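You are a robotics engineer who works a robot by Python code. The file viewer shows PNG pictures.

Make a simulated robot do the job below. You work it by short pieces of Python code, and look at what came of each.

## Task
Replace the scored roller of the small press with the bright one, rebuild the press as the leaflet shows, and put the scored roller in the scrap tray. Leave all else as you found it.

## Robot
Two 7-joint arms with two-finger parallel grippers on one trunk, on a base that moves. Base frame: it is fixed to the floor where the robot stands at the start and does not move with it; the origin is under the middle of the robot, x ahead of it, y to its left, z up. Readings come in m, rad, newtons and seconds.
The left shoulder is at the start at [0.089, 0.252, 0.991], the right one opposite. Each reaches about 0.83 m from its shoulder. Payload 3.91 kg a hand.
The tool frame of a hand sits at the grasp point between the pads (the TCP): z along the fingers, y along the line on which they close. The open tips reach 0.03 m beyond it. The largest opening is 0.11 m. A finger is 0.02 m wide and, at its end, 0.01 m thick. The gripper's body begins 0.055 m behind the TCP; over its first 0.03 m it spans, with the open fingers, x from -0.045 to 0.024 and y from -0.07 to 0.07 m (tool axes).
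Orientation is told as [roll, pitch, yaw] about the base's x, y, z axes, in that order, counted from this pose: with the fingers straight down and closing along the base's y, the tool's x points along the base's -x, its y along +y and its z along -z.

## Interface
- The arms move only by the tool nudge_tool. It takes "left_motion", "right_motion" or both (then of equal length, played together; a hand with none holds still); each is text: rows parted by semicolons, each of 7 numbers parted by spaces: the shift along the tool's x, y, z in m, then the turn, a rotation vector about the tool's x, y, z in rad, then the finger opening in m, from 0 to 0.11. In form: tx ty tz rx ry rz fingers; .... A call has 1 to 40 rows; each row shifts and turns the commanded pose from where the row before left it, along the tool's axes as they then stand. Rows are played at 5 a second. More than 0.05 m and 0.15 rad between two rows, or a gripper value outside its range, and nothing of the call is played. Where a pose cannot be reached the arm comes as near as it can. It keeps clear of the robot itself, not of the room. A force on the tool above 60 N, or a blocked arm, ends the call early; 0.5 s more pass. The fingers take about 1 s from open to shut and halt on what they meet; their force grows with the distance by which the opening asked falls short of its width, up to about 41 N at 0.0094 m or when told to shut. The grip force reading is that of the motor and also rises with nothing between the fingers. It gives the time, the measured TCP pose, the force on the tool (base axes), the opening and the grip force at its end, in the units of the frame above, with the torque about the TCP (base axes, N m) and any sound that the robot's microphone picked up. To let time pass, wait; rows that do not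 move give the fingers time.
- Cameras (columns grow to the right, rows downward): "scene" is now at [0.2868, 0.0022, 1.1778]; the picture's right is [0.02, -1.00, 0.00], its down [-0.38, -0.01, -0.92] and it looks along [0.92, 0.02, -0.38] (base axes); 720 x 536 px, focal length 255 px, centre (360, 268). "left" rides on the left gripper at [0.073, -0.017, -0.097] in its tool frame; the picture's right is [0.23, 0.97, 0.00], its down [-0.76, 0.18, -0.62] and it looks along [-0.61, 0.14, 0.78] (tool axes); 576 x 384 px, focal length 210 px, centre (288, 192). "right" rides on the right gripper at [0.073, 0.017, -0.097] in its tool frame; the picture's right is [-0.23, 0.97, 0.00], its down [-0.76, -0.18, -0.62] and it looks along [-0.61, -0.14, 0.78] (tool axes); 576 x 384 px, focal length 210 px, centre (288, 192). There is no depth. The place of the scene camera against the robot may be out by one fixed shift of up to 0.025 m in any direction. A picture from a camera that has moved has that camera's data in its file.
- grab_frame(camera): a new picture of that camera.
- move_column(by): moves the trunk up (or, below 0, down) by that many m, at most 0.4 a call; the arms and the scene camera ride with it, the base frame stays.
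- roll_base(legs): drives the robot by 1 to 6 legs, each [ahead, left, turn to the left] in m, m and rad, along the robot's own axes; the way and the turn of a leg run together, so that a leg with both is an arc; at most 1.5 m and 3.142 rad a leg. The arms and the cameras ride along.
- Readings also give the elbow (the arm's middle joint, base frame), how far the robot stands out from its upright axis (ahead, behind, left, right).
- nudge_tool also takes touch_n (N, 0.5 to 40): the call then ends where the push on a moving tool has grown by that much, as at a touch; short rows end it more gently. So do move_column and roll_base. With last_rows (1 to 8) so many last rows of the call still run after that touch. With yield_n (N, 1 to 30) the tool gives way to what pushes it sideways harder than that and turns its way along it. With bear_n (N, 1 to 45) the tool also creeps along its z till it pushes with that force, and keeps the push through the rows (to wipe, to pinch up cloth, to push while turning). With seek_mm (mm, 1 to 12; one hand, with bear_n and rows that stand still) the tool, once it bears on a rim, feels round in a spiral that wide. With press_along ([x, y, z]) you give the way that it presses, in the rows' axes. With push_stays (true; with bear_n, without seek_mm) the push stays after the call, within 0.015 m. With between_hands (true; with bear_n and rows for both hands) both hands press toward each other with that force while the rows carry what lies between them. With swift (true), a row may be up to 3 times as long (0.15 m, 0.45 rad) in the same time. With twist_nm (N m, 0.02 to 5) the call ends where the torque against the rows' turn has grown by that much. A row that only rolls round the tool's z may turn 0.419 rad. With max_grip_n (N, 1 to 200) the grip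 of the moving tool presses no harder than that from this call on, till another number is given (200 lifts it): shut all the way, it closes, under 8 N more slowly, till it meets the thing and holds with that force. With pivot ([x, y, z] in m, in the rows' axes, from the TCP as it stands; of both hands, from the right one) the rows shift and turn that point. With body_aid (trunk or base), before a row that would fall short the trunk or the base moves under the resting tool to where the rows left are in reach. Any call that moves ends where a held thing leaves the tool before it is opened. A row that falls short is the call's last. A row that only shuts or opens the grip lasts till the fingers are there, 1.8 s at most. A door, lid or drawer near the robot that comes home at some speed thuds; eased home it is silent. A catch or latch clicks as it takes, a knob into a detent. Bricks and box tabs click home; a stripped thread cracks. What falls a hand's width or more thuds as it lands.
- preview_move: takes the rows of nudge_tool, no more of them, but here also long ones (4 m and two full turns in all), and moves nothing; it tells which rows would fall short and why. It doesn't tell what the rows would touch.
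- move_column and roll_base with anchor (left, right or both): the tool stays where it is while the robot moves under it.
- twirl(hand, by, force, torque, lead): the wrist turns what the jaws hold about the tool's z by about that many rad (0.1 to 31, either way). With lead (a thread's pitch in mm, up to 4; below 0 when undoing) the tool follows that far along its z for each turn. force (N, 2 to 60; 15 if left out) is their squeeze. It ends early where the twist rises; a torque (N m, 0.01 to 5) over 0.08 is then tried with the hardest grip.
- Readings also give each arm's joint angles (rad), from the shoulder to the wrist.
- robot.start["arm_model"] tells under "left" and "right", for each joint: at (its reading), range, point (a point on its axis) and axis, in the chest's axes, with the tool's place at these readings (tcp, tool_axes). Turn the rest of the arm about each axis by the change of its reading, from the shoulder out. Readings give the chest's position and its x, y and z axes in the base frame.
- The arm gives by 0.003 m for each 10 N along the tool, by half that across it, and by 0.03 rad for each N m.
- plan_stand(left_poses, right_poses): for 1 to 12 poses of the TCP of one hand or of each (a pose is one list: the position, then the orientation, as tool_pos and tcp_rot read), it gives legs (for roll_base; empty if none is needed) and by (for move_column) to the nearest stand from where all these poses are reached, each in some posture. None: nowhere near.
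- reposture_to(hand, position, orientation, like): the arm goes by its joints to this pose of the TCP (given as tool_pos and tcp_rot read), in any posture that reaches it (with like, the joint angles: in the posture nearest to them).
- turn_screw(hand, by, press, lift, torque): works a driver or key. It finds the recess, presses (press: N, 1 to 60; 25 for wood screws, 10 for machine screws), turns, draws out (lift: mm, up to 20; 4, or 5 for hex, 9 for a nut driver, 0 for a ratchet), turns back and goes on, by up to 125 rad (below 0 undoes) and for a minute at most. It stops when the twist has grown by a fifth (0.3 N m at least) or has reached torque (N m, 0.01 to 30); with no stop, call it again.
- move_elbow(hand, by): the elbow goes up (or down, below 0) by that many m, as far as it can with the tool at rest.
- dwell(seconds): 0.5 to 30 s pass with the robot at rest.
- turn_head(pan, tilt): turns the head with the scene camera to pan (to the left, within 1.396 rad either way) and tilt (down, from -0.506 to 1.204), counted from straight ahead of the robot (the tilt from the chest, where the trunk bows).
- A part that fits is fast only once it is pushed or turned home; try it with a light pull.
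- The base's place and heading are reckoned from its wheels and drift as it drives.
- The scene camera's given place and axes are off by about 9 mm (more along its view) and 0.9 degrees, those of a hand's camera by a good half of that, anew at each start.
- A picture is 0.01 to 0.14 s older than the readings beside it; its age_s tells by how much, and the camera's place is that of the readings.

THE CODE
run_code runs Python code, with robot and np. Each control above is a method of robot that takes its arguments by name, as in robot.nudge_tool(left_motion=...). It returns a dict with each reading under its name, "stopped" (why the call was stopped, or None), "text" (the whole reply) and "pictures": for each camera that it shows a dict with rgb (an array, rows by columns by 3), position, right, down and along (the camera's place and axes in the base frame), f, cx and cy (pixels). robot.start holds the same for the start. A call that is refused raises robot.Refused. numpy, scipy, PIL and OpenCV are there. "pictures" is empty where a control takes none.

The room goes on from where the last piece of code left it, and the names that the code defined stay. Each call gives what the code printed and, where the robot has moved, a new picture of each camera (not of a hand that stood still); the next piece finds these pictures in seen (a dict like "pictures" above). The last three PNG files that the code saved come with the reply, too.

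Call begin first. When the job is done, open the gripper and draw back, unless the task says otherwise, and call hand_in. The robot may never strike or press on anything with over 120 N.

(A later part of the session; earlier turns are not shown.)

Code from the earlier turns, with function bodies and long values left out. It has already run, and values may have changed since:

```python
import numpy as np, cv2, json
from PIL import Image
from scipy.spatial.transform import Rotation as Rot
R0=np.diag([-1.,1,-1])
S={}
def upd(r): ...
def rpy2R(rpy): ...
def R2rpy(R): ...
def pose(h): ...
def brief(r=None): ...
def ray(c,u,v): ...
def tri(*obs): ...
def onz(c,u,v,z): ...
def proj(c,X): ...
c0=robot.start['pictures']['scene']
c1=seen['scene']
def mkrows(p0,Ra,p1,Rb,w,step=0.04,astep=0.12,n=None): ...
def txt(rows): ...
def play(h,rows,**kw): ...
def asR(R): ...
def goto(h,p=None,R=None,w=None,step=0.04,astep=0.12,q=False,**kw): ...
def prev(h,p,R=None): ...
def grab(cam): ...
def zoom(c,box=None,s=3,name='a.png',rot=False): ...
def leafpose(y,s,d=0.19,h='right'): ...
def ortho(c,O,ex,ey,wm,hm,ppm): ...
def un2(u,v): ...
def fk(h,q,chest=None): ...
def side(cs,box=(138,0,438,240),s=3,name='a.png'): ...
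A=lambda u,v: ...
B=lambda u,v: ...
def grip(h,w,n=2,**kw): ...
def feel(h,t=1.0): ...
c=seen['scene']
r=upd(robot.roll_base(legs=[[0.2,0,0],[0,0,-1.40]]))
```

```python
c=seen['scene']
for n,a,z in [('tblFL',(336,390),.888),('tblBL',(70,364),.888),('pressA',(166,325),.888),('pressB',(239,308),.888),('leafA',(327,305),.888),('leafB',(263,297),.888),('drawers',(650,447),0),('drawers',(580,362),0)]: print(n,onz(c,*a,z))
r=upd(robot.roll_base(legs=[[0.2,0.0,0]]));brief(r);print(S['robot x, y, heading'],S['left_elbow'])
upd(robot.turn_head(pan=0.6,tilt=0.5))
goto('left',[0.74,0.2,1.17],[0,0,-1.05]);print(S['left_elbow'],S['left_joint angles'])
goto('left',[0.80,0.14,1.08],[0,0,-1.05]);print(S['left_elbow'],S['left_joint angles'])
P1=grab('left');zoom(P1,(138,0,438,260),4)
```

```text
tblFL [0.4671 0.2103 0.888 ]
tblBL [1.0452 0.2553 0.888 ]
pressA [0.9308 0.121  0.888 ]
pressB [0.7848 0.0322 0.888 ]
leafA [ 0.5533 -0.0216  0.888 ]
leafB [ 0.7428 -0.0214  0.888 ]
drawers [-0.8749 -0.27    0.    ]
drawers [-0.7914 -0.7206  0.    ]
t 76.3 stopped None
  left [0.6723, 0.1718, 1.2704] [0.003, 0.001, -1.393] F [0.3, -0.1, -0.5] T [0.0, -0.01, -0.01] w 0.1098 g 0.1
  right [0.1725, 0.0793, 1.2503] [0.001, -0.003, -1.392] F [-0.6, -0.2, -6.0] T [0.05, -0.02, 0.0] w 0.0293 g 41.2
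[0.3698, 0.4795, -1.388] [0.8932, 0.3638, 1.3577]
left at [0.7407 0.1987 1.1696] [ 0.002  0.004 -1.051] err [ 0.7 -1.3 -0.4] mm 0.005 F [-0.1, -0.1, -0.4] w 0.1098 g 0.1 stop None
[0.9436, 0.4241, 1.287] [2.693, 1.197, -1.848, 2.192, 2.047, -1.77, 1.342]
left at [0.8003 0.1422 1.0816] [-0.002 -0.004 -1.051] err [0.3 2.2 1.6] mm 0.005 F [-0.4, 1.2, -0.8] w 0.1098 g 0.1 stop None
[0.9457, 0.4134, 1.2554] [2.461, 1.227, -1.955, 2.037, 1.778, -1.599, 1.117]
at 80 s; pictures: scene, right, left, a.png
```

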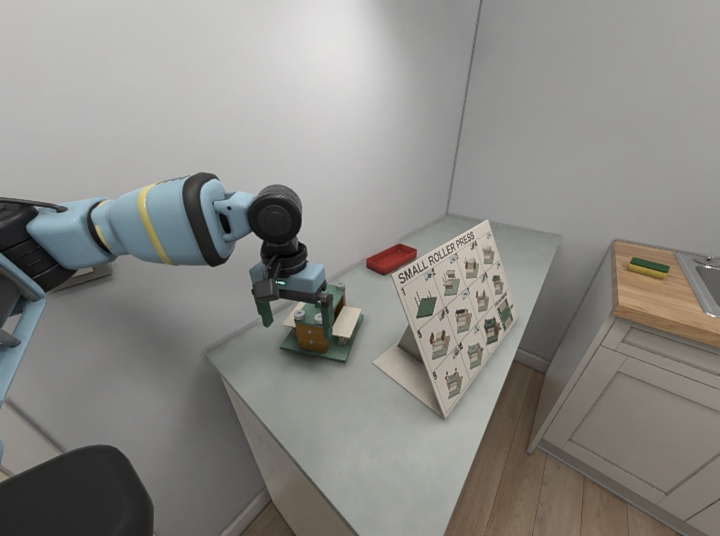

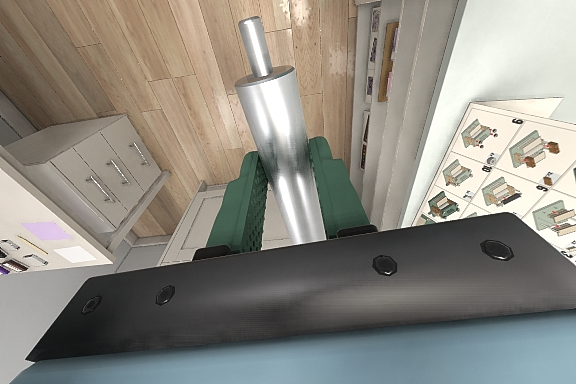

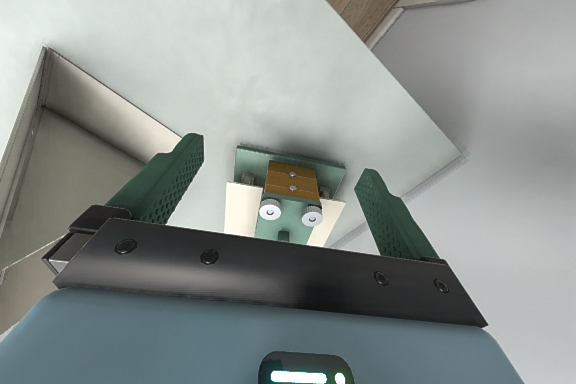

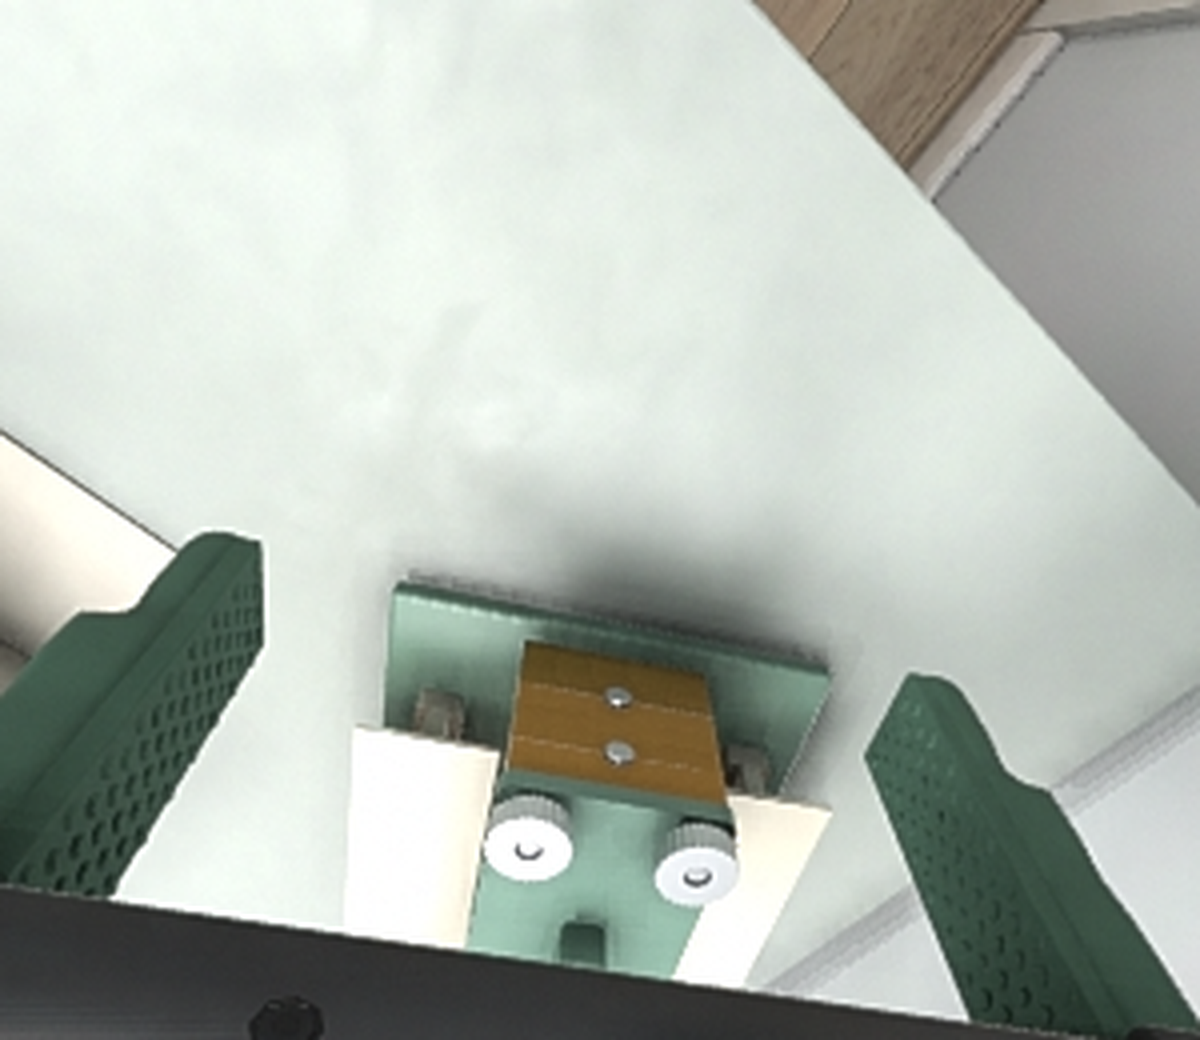

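```python
goto('left',[0.85,0.06,1.08],[0,0,-1.05]);print(S['left_elbow'],S['left_joint angles'])
P2=grab('left')
goto('left',[0.89,-0.01,1.08],[0,0,-1.05]);print(S['left_elbow'],S['left_joint angles'])
P3=grab('left')
side([P2,P3],box=(188,0,388,240),s=4)
prev('left',[0.96,-0.12,1.0])
```

```text
left at [0.8493 0.0596 1.0773] [-0.004  0.003 -1.052] err [-0.7 -0.4 -2.7] mm 0.005 F [-0.3, -1.3, -0.1] w 0.1098 g 0.1 stop None
[0.9314, 0.3603, 1.2639] [2.372, 1.054, -1.96, 1.635, 1.789, -1.56, 0.874]
left at [ 0.8882 -0.0095  1.0811] [ 0.006 -0.002 -1.045] err [-1.8  0.5  1.1] mm 0.008 F [-0.8, 0.7, 0.2] w 0.1098 g 0.0 stop None
[0.8974, 0.3015, 1.2704] [2.293, 0.859, -1.957, 1.215, 1.822, -1.557, 0.653]
left hand would fall short: row 3, 4 (row 3: the arm is stretched; short by 0.013 m and 0.0 rad; no clear posture reaches the last pose from here; it does with the base 0.1 m ahead and 0.0 to the left; it does with the tool turned by [-0.454, -0.262, 0.0] rad about the base axes; with body_aid the robot looks for a place from which the rows are in reach)
at 83 s; pictures: scene, left, a.png
```

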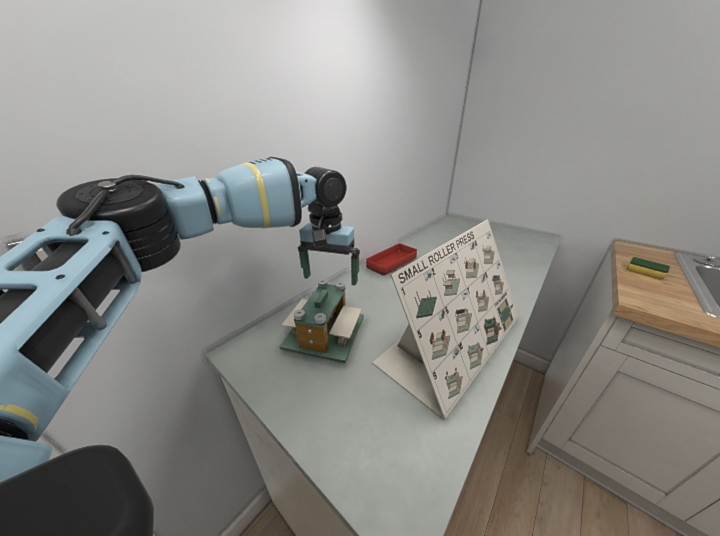

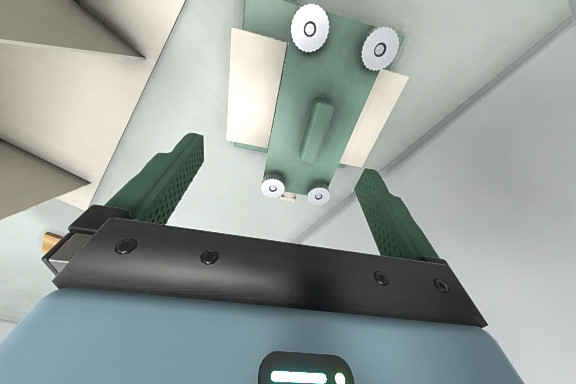

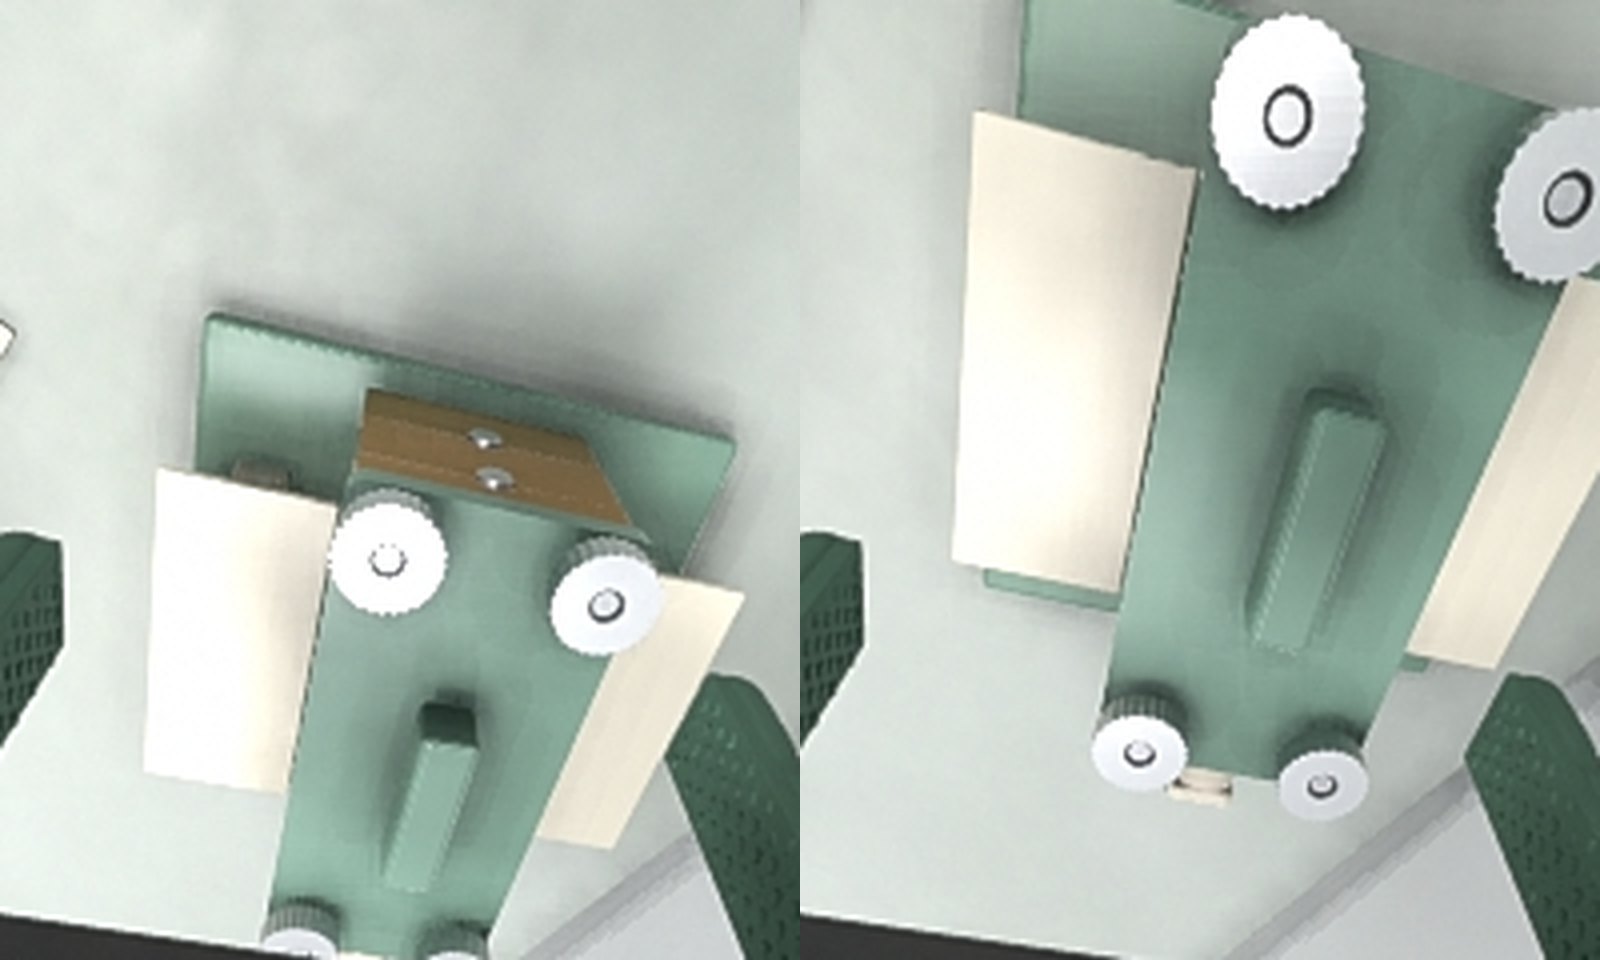

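```python
Z=lambda u,v:(138+u/4,v/4)
print('n1',tri((P1,*Z(529,849)),(P2,*A(387,558)),(P3,*B(1287,116))))
print('n2',tri((P1,*Z(697,874)),(P2,*A(606,605)),(P3,*B(1567,198))))
print('n3',onz(P3,*B(1139,752),1.0),'n4',onz(P3,*B(1322,785),1.0))
print('tableA',tri((P1,*Z(355,727)),(P2,*A(159,467)),(P3,*B(975,112))))
print('tableA2',tri((P2,*A(145,771)),(P3,*B(952,559))))
print('tableB2',tri((P2,*A(611,849)),(P3,*B(1494,668))))
print('base',tri((P1,*Z(396,592)),(P2,*A(208,320))),tri((P1,*Z(829,677)),(P2,*A(735,445))))
print('corner',tri((P1,466,158),(P3,574,12)))
```

```text
n1 (array([0.8521, 0.0528, 0.9973]), [0.0008442970340310169, 0.0005905644216042784, 0.00046682435543571977])
n2 (array([0.8976, 0.0792, 0.9965]), [0.0008487238018018659, 0.0009019483094832088, 0.0006826155043272033])
n3 [ 0.9211 -0.0666  1.    ] n4 [ 0.9657 -0.0409  1.    ]
tableA (array([0.8041, 0.0072, 0.9342]), [0.00038872387860269277, 0.000499860406883303, 0.00025896052837015945])
tableA2 (array([ 0.8595, -0.0857,  0.9414]), [8.784290013167647e-05, 8.784290013177892e-05])
tableB2 (array([1.0111, 0.0038, 0.942 ]), [0.00010431380078033362, 0.0001043138007802145])
base (array([0.7918, 0.034 , 0.8839]), [0.0005330283108237168, 0.0005330283108236636]) (array([0.9444, 0.124 , 0.8846]), [0.0004741221313295212, 0.00047412213132974206])
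corner (array([1.0594, 0.2643, 0.8866]), [0.005107560207493384, 0.005107560207493361])
at 83 s; pictures: none, as the robot has not moved
```

```python
goto('left',[0.80,0.13,1.14],[0,0,-1.05])
r=upd(robot.roll_base(legs=[[0.047,-0.019,0],[0,0,-0.232]],anchor='left'));print(r['text'])
upd(robot.turn_head(pan=0.75,tilt=0.5))
prev('left',[0.98,-0.115,1.0])
```

```text
left at [0.8031 0.1287 1.1406] [-0.005 -0.005 -1.054] err [ 3.1 -1.3  0.6] mm 0.008 F [0.0, 0.7, -0.6] w 0.1098 g 0.1 stop None
clock: 87.2
left_tool_pos: [0.8027, 0.1294, 1.1409]
left_tcp_rot: [-0.005, -0.003, -1.054]
left_ft_force: [-0.2, -0.7, 0.3]
left_torque: [0.0, 0.0, -0.01]
left_gripper_width: 0.1098
left_grip_force: 0.0
left_joint angles: [2.524, 1.248, -1.848, 2.005, 1.866, -1.756, 1.096]
left_elbow: [0.9449, 0.399, 1.2657]
right_tool_pos: [0.1677, 0.0518, 1.251]
right_tcp_rot: [0.001, -0.003, -1.392]
right_ft_force: [0.1, 0.4, -6.7]
right_torque: [0.06, 0.02, 0.01]
right_gripper_width: 0.0293
right_grip_force: 40.8
right_joint angles: [2.552, 0.981, -1.536, 1.995, -0.998, 1.915, -2.018]
right_elbow: [-0.1016, 0.1515, 1.3223]
trunk travel left (down, up): [-0.454, 0.061]
robot x, y, heading: [0.3645, 0.4529, -1.39]
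stands out: [0.45, 0.28, 0.63, 0.579]
chest position: [0.3701, 0.4268, 1.2037]
chest axes: [[0.1692, -0.924, -0.343], [0.9837, 0.18, 0.0002], [0.0616, -0.3374, 0.9394]]
head pan, tilt: [0.6, 0.499]
stops so far: 1
stopped in leg 1: the robot was blocked (the scanner: something stands in the base's way); the commanded pose is now the measured one
left hand would fall short: row 9 (row 9: the arm is stretched; short by 0.032 m and 0.0 rad; no clear posture reaches the last pose from here; it does with the base 0.1 m ahead and 0.0 to the left; it does with the tool turned by [-0.454, -0.262, 0.0] rad about the base axes; with body_aid the robot looks for a place from which the rows are in reach)
at 88 s; pictures: scene, right, left
```

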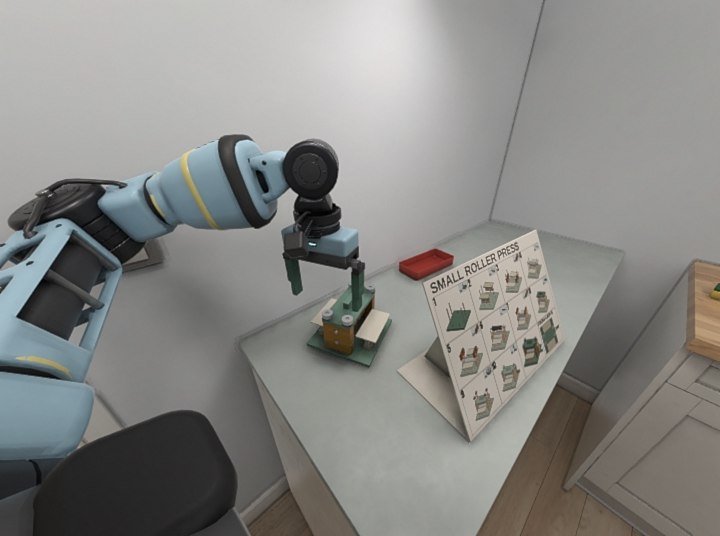

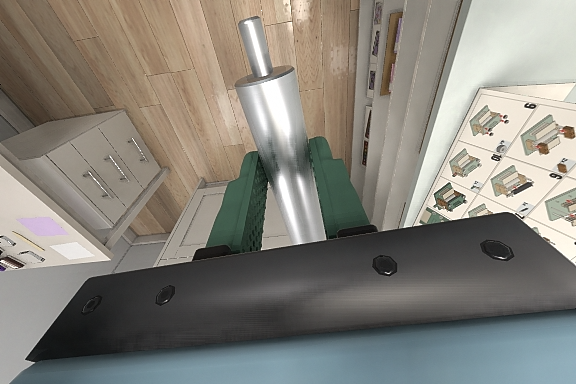

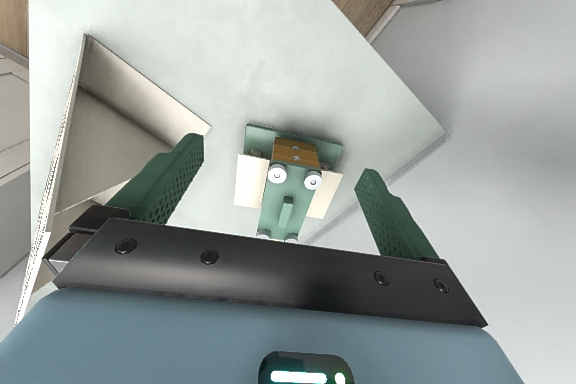

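```python
r=upd(robot.roll_base(legs=[[-0.013,0.013,0],[0,0,-0.36]],anchor='left'));print(r['text'])
upd(robot.turn_head(pan=0.9,tilt=0.5))
prev('left',[0.98,-0.115,1.0])
```

```text
clock: 94.4
left_tool_pos: [0.8023, 0.1282, 1.1428]
left_tcp_rot: [-0.002, 0.001, -1.057]
left_ft_force: [0.4, -0.2, -0.7]
left_torque: [0.01, 0.01, -0.03]
left_gripper_width: 0.1098
left_grip_force: 0.1
left_joint angles: [2.213, 1.785, -1.346, 2.213, 1.848, -2.016, 1.18]
left_elbow: [0.95, 0.3612, 1.1878]
right_tool_pos: [0.0472, 0.162, 1.2504]
right_tcp_rot: [0.0, -0.004, -1.752]
right_ft_force: [0.2, 0.1, -7.0]
right_torque: [0.09, 0.02, 0.03]
right_gripper_width: 0.0293
right_grip_force: 40.6
right_joint angles: [2.546, 0.981, -1.538, 1.997, -1.002, 1.909, -2.019]
right_elbow: [-0.1662, 0.3501, 1.3208]
trunk travel left (down, up): [-0.455, 0.059]
robot x, y, heading: [0.3717, 0.4703, -1.747]
stands out: [0.41, 0.28, 0.649, 0.579]
chest position: [0.3699, 0.4434, 1.2044]
chest axes: [[-0.1685, -0.9256, -0.339], [0.9838, -0.1792, 0.0002], [-0.061, -0.3335, 0.9408]]
head pan, tilt: [0.75, 0.499]
stops so far: 1
every row is in reach
at 96 s; pictures: scene, right
```

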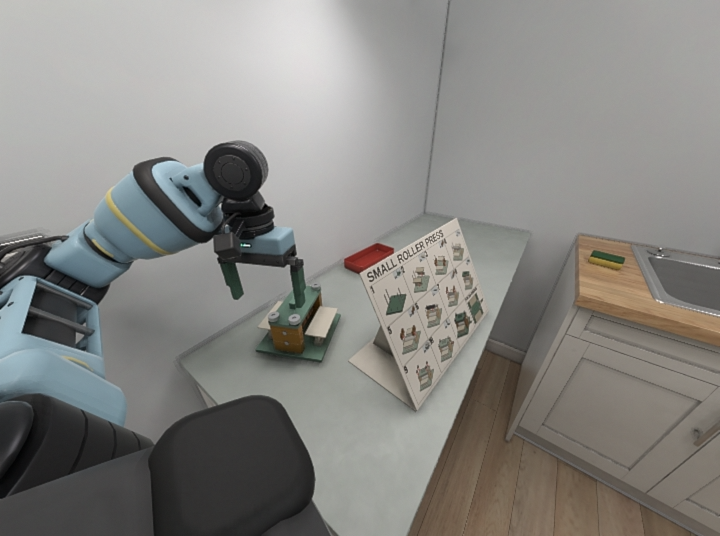

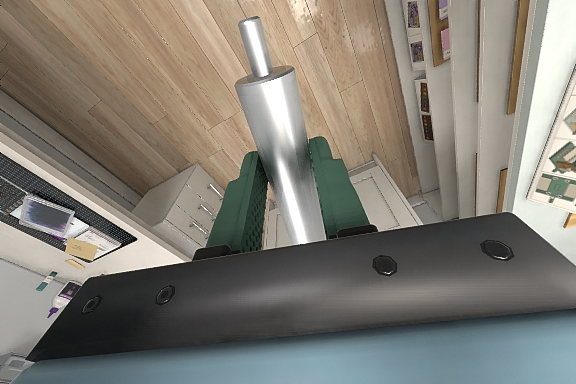

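```python
print('switch',tri((c0,225,153),(c1,234,155)))
print(onz(seen['scene'],178,360,0.888),onz(seen['scene'],425,213,0.888))
r=upd(robot.move_elbow(hand='left',by=0.12));print(S['left_elbow'],S['left_joint angles'],r['stopped'])
goto('left',[0.875,0.066,1.06],[0,0,-1.047]);print(S['left_elbow'],S['left_joint angles'])
```

```text
switch (array([1.0745, 0.3996, 1.2043]), [0.00039461826957730943, 0.0003946182695773308])
[1.0692 0.2585 0.888 ] [ 1.2222 -1.2576  0.888 ]
[0.9299, 0.4084, 1.312] [1.162, 2.056, -0.592, 2.213, 2.002, -1.593, 1.023] None
left at [0.8744 0.0672 1.0584] [-0.001 -0.004 -1.046] err [-0.6  1.2 -1.6] mm 0.004 F [0.0, -0.7, 0.2] w 0.1098 g 0.1 stop None
[0.9388, 0.3665, 1.2844] [1.066, 1.918, -0.794, 1.948, 1.798, -1.436, 0.826]
at 99 s; pictures: scene, left
```

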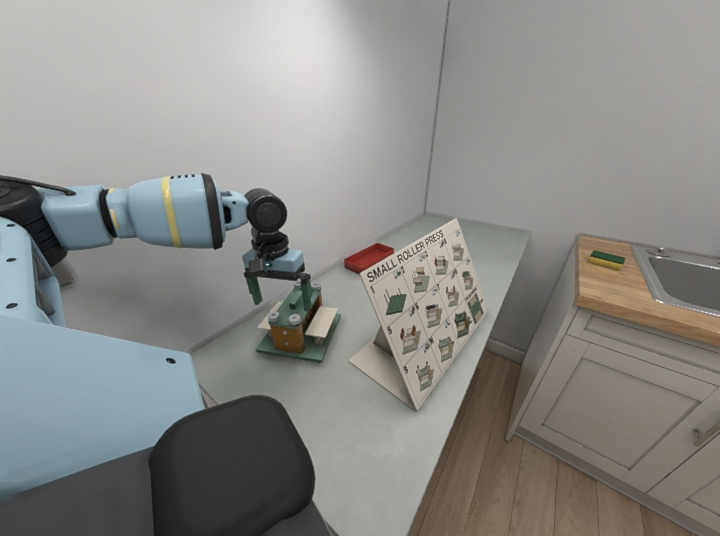

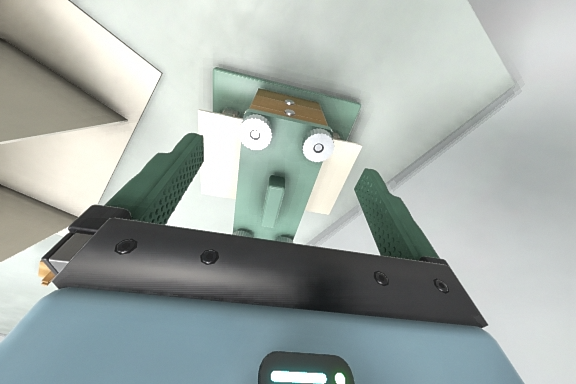

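```python
PC=np.array([0.91,0.006,0.]);PY=-1.047
def PW(u,v,z): 
    return np.array([PC[0]+u*np.cos(PY)-v*np.sin(PY),PC[1]+u*np.sin(PY)+v*np.cos(PY),z])
def WP(X):
    d=np.array(X)-PC;return np.array([d[0]*np.cos(PY)+d[1]*np.sin(PY),-d[0]*np.sin(PY)+d[1]*np.cos(PY),X[2]])
def snap(h='left'):
    r=robot.dwell(seconds=0.5);upd(r)
    c=grab(h);c=dict(c);c['tp'],c['tR']=pose(h);c['h']=h;return c
V=[]
def yawto(h,p,dy,pitch=0.0,**kw):
    # yaw relative to the press, taken the long way if needed
    R=Rot.from_euler('z',PY+dy).as_matrix()@Rot.from_euler('y',pitch).as_matrix()@R0
    return goto(h,p,R,**kw)
for (u,v,z,dy,pt) in [(-0.02,0,1.09,0,0),(0,0,1.07,0.8,0),(0,0.0,1.07,1.57,0),(0,0.0,1.12,0.3,0.3),(-0.03,0,1.06,-0.8,0),(0,0,1.07,-1.57,0),(0.02,0,1.08,-2.4,0),(0.05,0,1.08,-3.14,0),(0.12,0,1.06,-3.14,0)]:
    yawto('left',PW(u,v,z),dy,pt,q=True);V.append(snap());print(S['left_tool_pos'],S['left_tcp_rot'],S['left_elbow'],S['left_joint angles'],S['stopped'])
def sheet(cs,box=(88,0,488,260),s=1,nc=3,name='a.png'):
    ims=[np.array(Image.fromarray(c['rgb']).crop(box).resize((int((box[2]-box[0])*s),int((box[3]-box[1])*s)),Image.LANCZOS)) for c in cs]
    while len(ims)%nc: ims.append(ims[0]*0)
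    Image.fromarray(np.vstack([np.hstack(ims[i:i+nc]) for i in range(0,len(ims),nc)])).save(name)
sheet(V,s=1.4)
```

```text
[0.9012, 0.0213, 1.0869] [-0.004, 0.005, -1.049] [0.9444, 0.3247, 1.2484] [1.023, 1.744, -0.576, 1.71, 1.724, -1.658, 0.747] None
[0.9093, 0.0072, 1.0718] [-0.003, -0.002, -0.246] [0.9427, 0.315, 1.2336] [0.972, 1.695, -0.538, 1.653, 1.677, -1.651, 1.524] None
[0.9087, 0.0062, 1.0719] [0.0, -0.004, 0.525] [0.9406, 0.3132, 1.2319] [0.944, 1.688, -0.511, 1.649, 1.672, -1.656, 2.295] None
[0.9118, 0.0066, 1.1186] [-0.002, 0.302, -0.754] [0.9301, 0.2664, 1.2285] [2.046, 1.47, -1.487, 1.312, 1.77, -2.012, 0.918] None
[0.8949, 0.0324, 1.061] [0.001, 0.004, -1.844] [0.9487, 0.3341, 1.2144] [1.908, 1.682, -1.491, 1.768, 1.59, -1.684, -0.007] None
[0.9096, 0.004, 1.0697] [0.003, -0.001, -2.617] [0.9436, 0.3101, 1.2169] [1.871, 1.611, -1.429, 1.634, 1.58, -1.707, -0.841] None
[0.9196, -0.0092, 1.0799] [-0.004, -0.002, 2.833] [0.9366, 0.2939, 1.2198] [1.84, 1.557, -1.363, 1.529, 1.567, -1.745, -1.726] None
[0.9345, -0.0389, 1.0794] [0.0, 0.007, 2.099] [0.9311, 0.2657, 1.2152] [1.808, 1.473, -1.319, 1.377, 1.525, -1.744, -2.534] None
[0.9698, -0.0956, 1.0607] [0.002, -0.002, 2.099] [0.8944, 0.2013, 1.2046] [1.754, 1.248, -1.192, 0.935, 1.389, -1.747, -2.77] None
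at 120 s; pictures: scene, left, a.png
```

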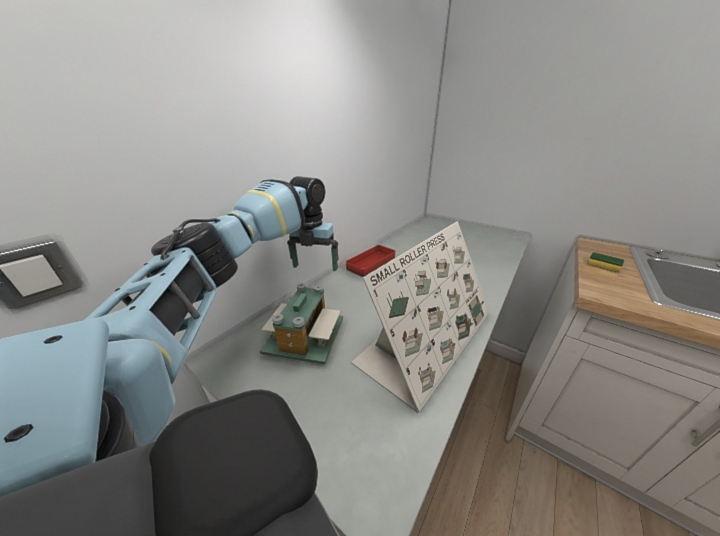

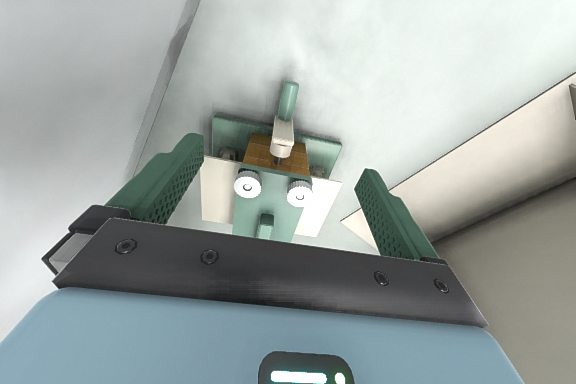

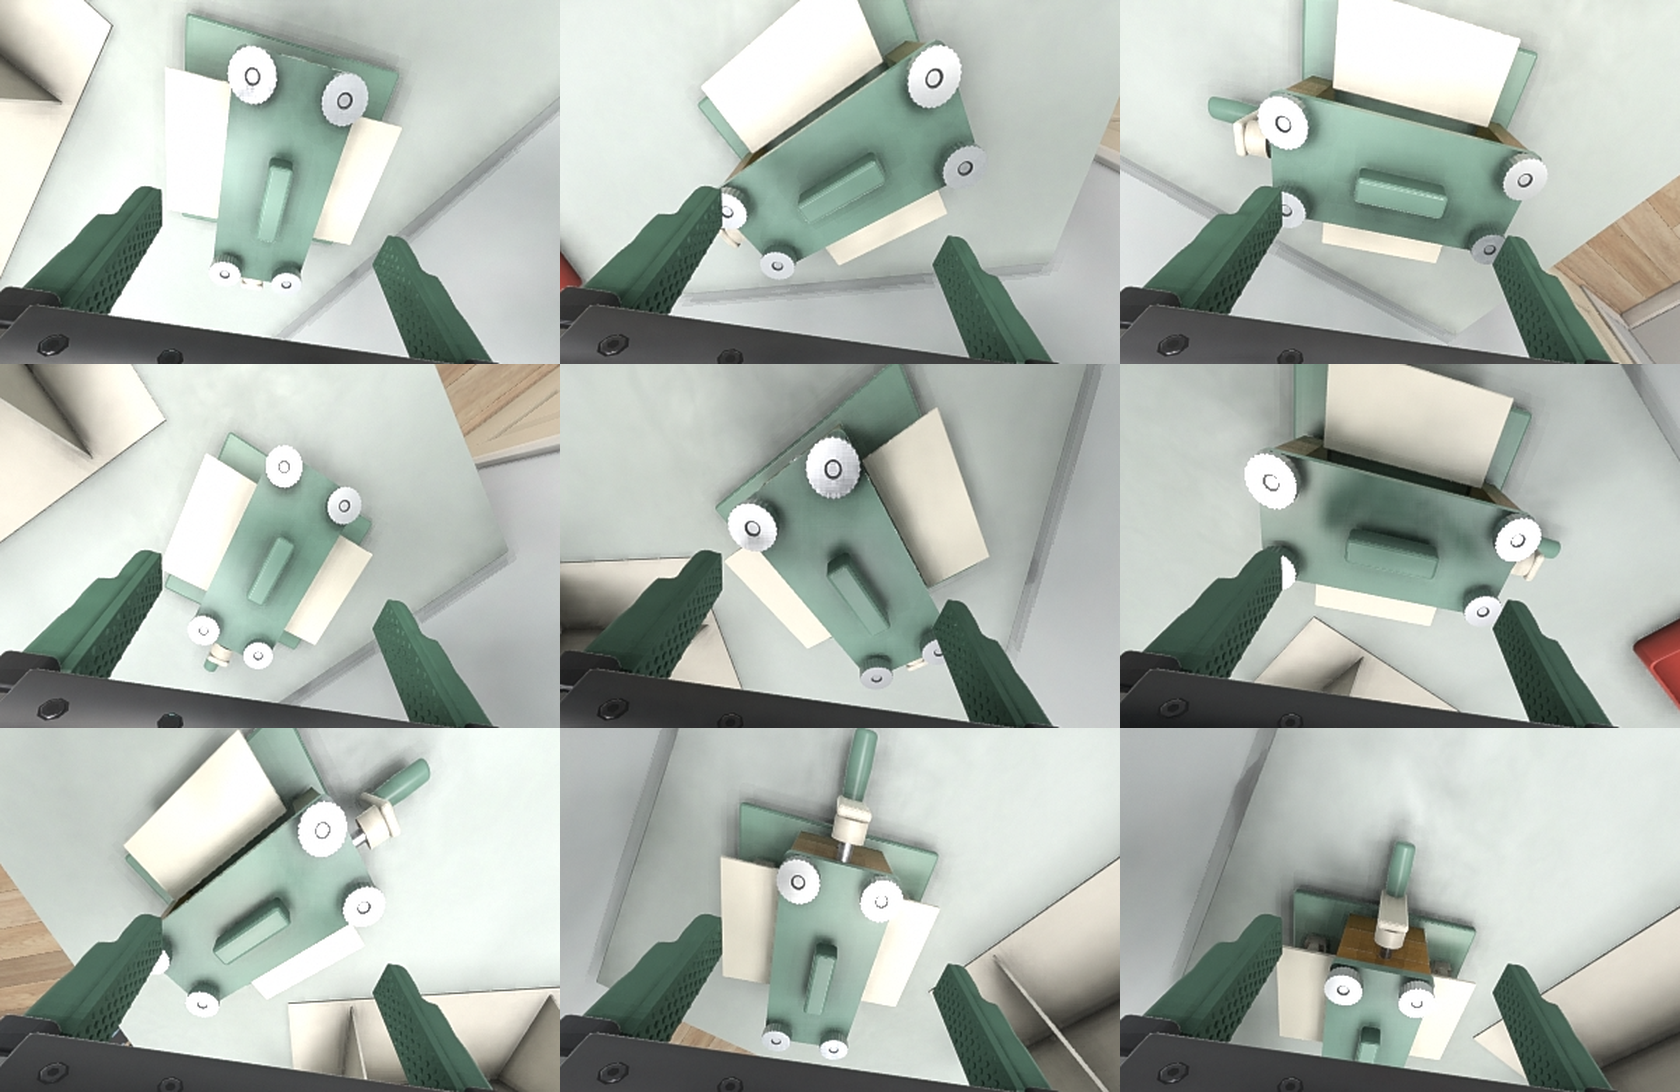

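```python
from scipy.optimize import least_squares
raw={0:{1:(252,76),2:(345,100),3:(224,273),4:(286,284)},1:{1:(934,78),2:(965,167),3:(728,212),4:(777,265)},2:{1:(1525,179),2:(1489,249),3:(1283,124),4:(1287,210)},
3:{1:(284,466),2:(344,506),3:(203,630),4:(258,655)},4:{1:(752,528),2:(833,469),3:(876,678)},5:{2:(1271,482),4:(1518,539),3:(1482,611)},6:{4:(322,830),3:(364,907),1:(202,1003)},7:{4:(798,882),3:(881,901),2:(776,1041),1:(834,1049)},8:{4:(1343,989),3:(1416,1001)}}
OBS=[(i,k,88+(u+.5-560*(i%3))/1.4,(v+.5-364*(i//3))/1.4) for i in raw for k,(u,v) in raw[i].items()]
def corr(c,x):
    c=dict(c);M=np.array([c['right'],c['down'],c['along']]).T
    c['position']=c['position']+M@x[:3];M=M@Rot.from_rotvec(x[3:6]).as_matrix()
    c['right'],c['down'],c['along']=M.T;return c
def res(x):
    cs=[corr(c,x) for c in V];X=x[6:].reshape(4,3)
    return np.concatenate([proj(cs[i],X[k-1])-(u,v) for i,k,u,v in OBS]+[x[:3]/0.005*0.4,x[3:6]/0.009*0.4])
X0=np.array([PW(-.07,-.026,1),PW(-.07,.026,1),PW(.07,-.026,1),PW(.07,.026,1)])
s=least_squares(res,np.r_[np.zeros(6),X0.ravel()],x_scale=0.001)
print(s.x[:6],np.sqrt(np.mean(s.fun[:-6]**2)));N=s.x[6:].reshape(4,3);print(N)
print(np.sqrt(np.diag(np.linalg.inv(s.jac.T@s.jac)))*0.4)
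print(s.fun[:-6].reshape(-1,2).T.round(1))
print([np.linalg.norm(N[a]-N[b]) for a,b in[(0,1),(2,3),(0,2),(1,3)]])
CAL={'left':s.x[:6].copy(),'right':np.zeros(6)}
c=V[0];print(c['tR'].T@(c['position']-c['tp']),c['tR'].T@c['right'],c['tR'].T@c['along'])
```

```text
[ 0.0014  0.0005 -0.006  -0.0027  0.0003  0.0048] 0.6539219991413378
[[ 0.8511  0.0565  1.0019]
 [ 0.8964  0.0831  1.002 ]
 [ 0.9221 -0.0652  1.0019]
 [ 0.9674 -0.0386  1.0016]]
[0.0006 0.0009 0.0008 0.0025 0.0031 0.0022 0.0003 0.0002 0.0009 0.0002 0.0003 0.0009 0.0002 0.0002 0.0009 0.0002 0.0002 0.0009]
[[ 0.9  0.2  1.2  0.7 -0.1  0.1 -1.2  0.5 -0.7 -0.2 -0.1 -1.4 -0.6 -0.1  0.3  0.2  0.5  0.1  0.3  0.9 -0.5  0.6  0.6  0.1  0.8 -1.2 -0.9 -0.8 -1.   0.1  0.6]
 [ 0.   0.  -0.  -0.8 -1.7 -0.6 -1.2 -0.6  0.9  0.6  0.1  0.2  0.3 -0.7  0.3  0.1  0.1 -0.2 -0.4  0.6  0.9  0.2  0.3  0.1  0.6  0.8  0.8  0.   0.4 -0.9 -0.2]]
[np.float64(0.05253171756299382), np.float64(0.05246851939195357), np.float64(0.14093366775626123), np.float64(0.14086339419439153)]
[ 0.0725 -0.0173 -0.0984] [ 0.2272  0.9739 -0.0011] [-0.608   0.1427  0.781 ]
at 120 s; pictures: none, as the robot has not moved
```

```python
PC=N.mean(0);PC[2]=0;d=(N[2]+N[3]-N[0]-N[1]);PY=np.arctan2(d[1],d[0]);print(PC,PY)
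_snap=snap
def snap(h='left'):
    c=_snap(h);return corr(c,CAL[h])
V=[corr(c,CAL['left']) for c in V]
yawto('left',PW(0.12,0,1.03),-3.14,0,q=True);K1=snap()
yawto('left',PW(0.12,0.0,1.04),-2.4,0,q=True)
yawto('left',PW(0.12,0.0,1.04),-1.57,0,q=True);K2=snap()
yawto('left',PW(0.12,0.0,1.05),0,0,q=True)
yawto('left',PW(0.12,-0.02,1.05),1.57,0,q=True)
yawto('left',PW(0.135,-0.04,1.01),1.57,-0.3,q=True);K3=snap()
brief()
sheet([K1,K2,K3,V[6]],box=(168,0,428,200),s=3,nc=2)
```

```text
[0.9093 0.009  0.    ] -1.0427140172459546
t 133.5 stopped None
  left [0.943, -0.1221, 1.0265] [0.066, -0.312, 0.485] F [13.0, 2.2, 39.1] T [2.07, 0.75, -0.75] w 0.1097 g 0.1
  right [0.0461, 0.1645, 1.2486] [0.002, -0.006, -1.752] F [0.1, -0.1, -6.1] T [0.07, 0.0, 0.01] w 0.0293 g 41.4
at 133 s; pictures: scene, left, a.png
```

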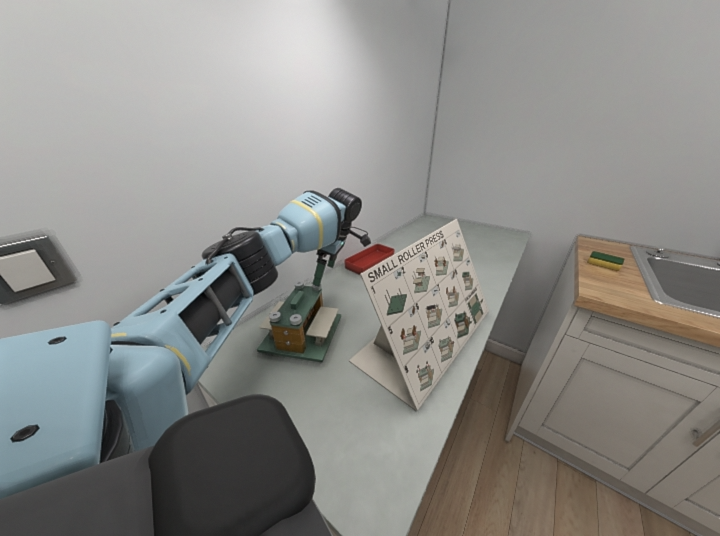

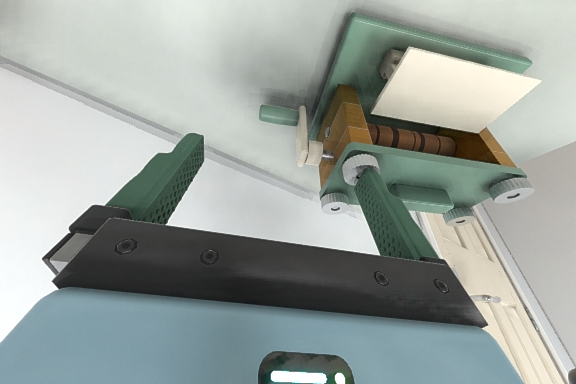

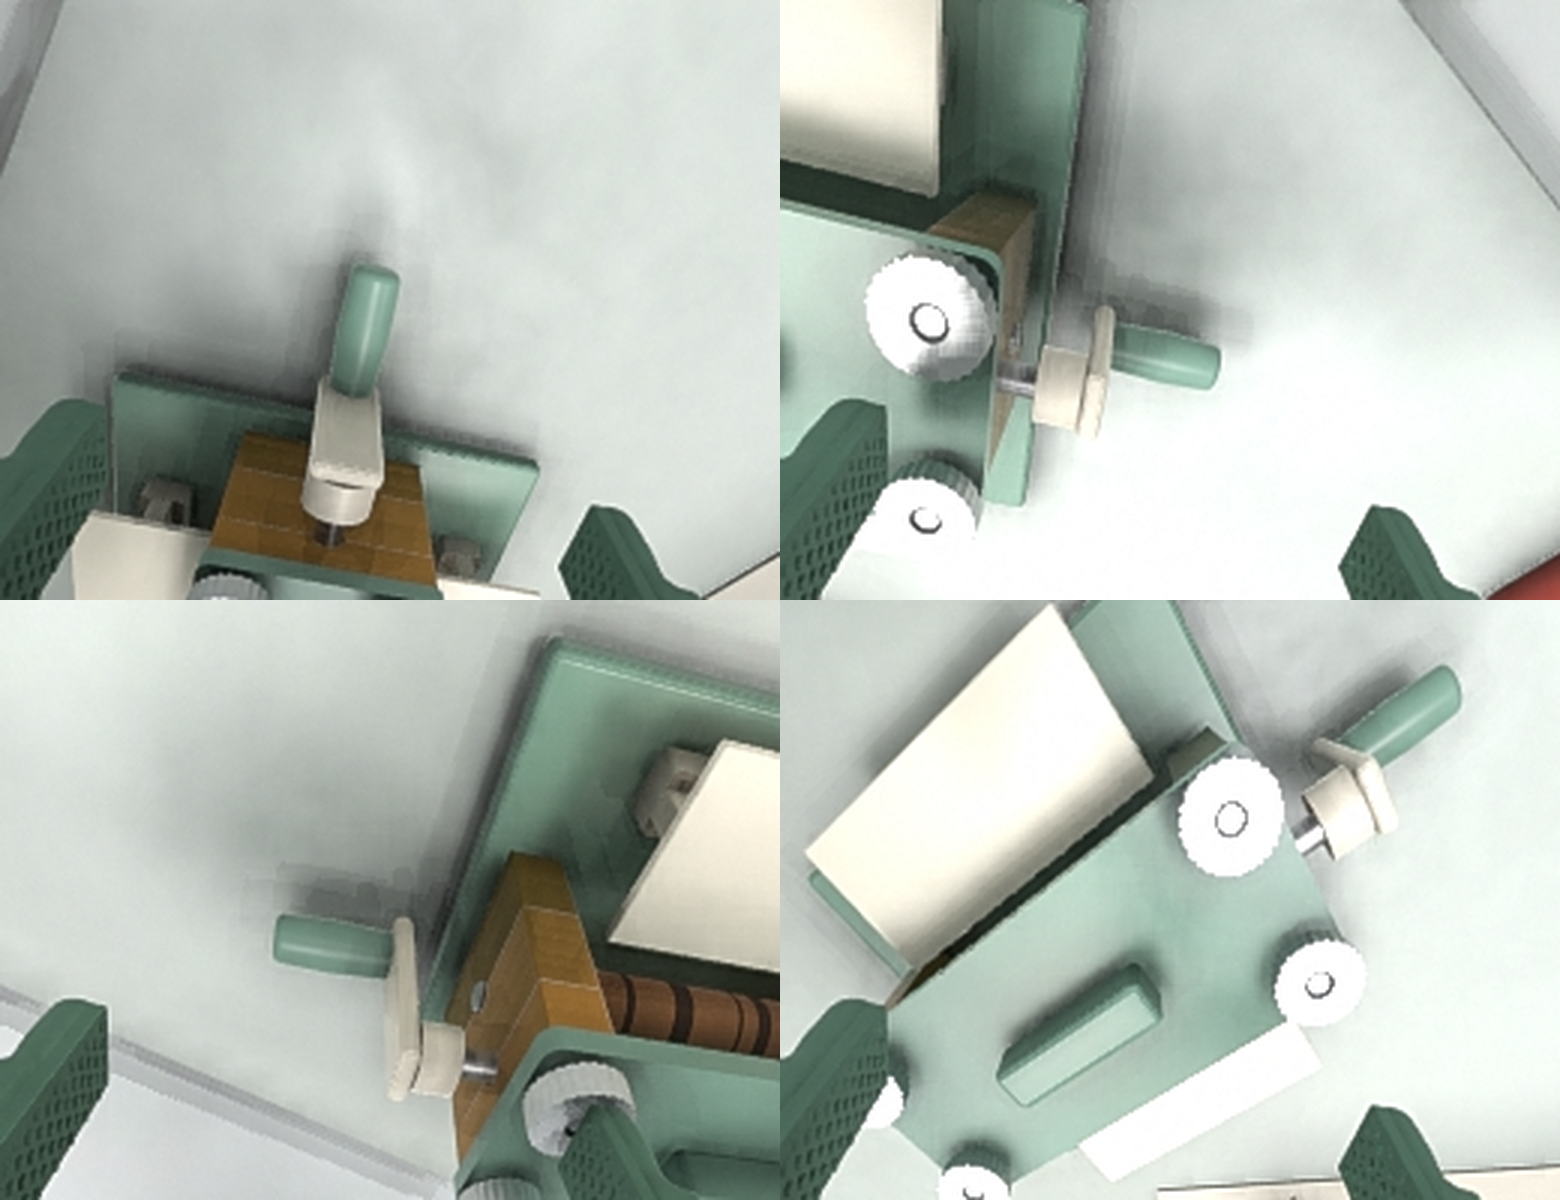

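```python
p,R=pose('left')
goto('left',p+[0,0,0.05],R,step=0.02)
yawto('left',PW(0,0,1.08),1.0,0)
yawto('left',PW(-0.02,0,1.09),0,0);c=snap()
from PIL import ImageDraw
def overlay(c,pts=(),lines=(),box=(138,0,438,240),s=4,name=None):
    im=Image.fromarray(c['rgb']).crop(box).resize(((box[2]-box[0])*s,(box[3]-box[1])*s),Image.LANCZOS);d=ImageDraw.Draw(im)
    f=lambda X:tuple((proj(c,X)-box[:2])*s)
    for X in pts:
        u,v=f(X);d.line([u-5,v,u+5,v],fill=(255,0,0));d.line([u,v-5,u,v+5],fill=(255,0,0))
    for L in lines: d.line([f(X) for X in L],fill=(255,0,255))
    if name: im.save(name)
    return im
overlay(c,N,name='a.png');
```

```text
left at [ 0.9417 -0.1261  1.0609] [ 0.001 -0.299  0.521] err [ -1.3  -4.  -15.6] mm 0.065 F [0.0, 0.2, -0.1] w 0.1102 g 0.0 stop None
left at [0.9086 0.0109 1.0794] [ 0.002  0.001 -0.036] err [-0.6503  1.9491 -0.6   ] mm 0.007 F [-1.0, 1.1, 1.1] w 0.1102 g 0.0 stop None
left at [0.9005 0.0256 1.0911] [ 0.002  0.005 -1.051] err [ 1.3272 -0.6264  1.1   ] mm 0.01 F [0.5, -0.7, -0.9] w 0.1102 g 0.0 stop None
at 139 s; pictures: scene, left, a.png
```

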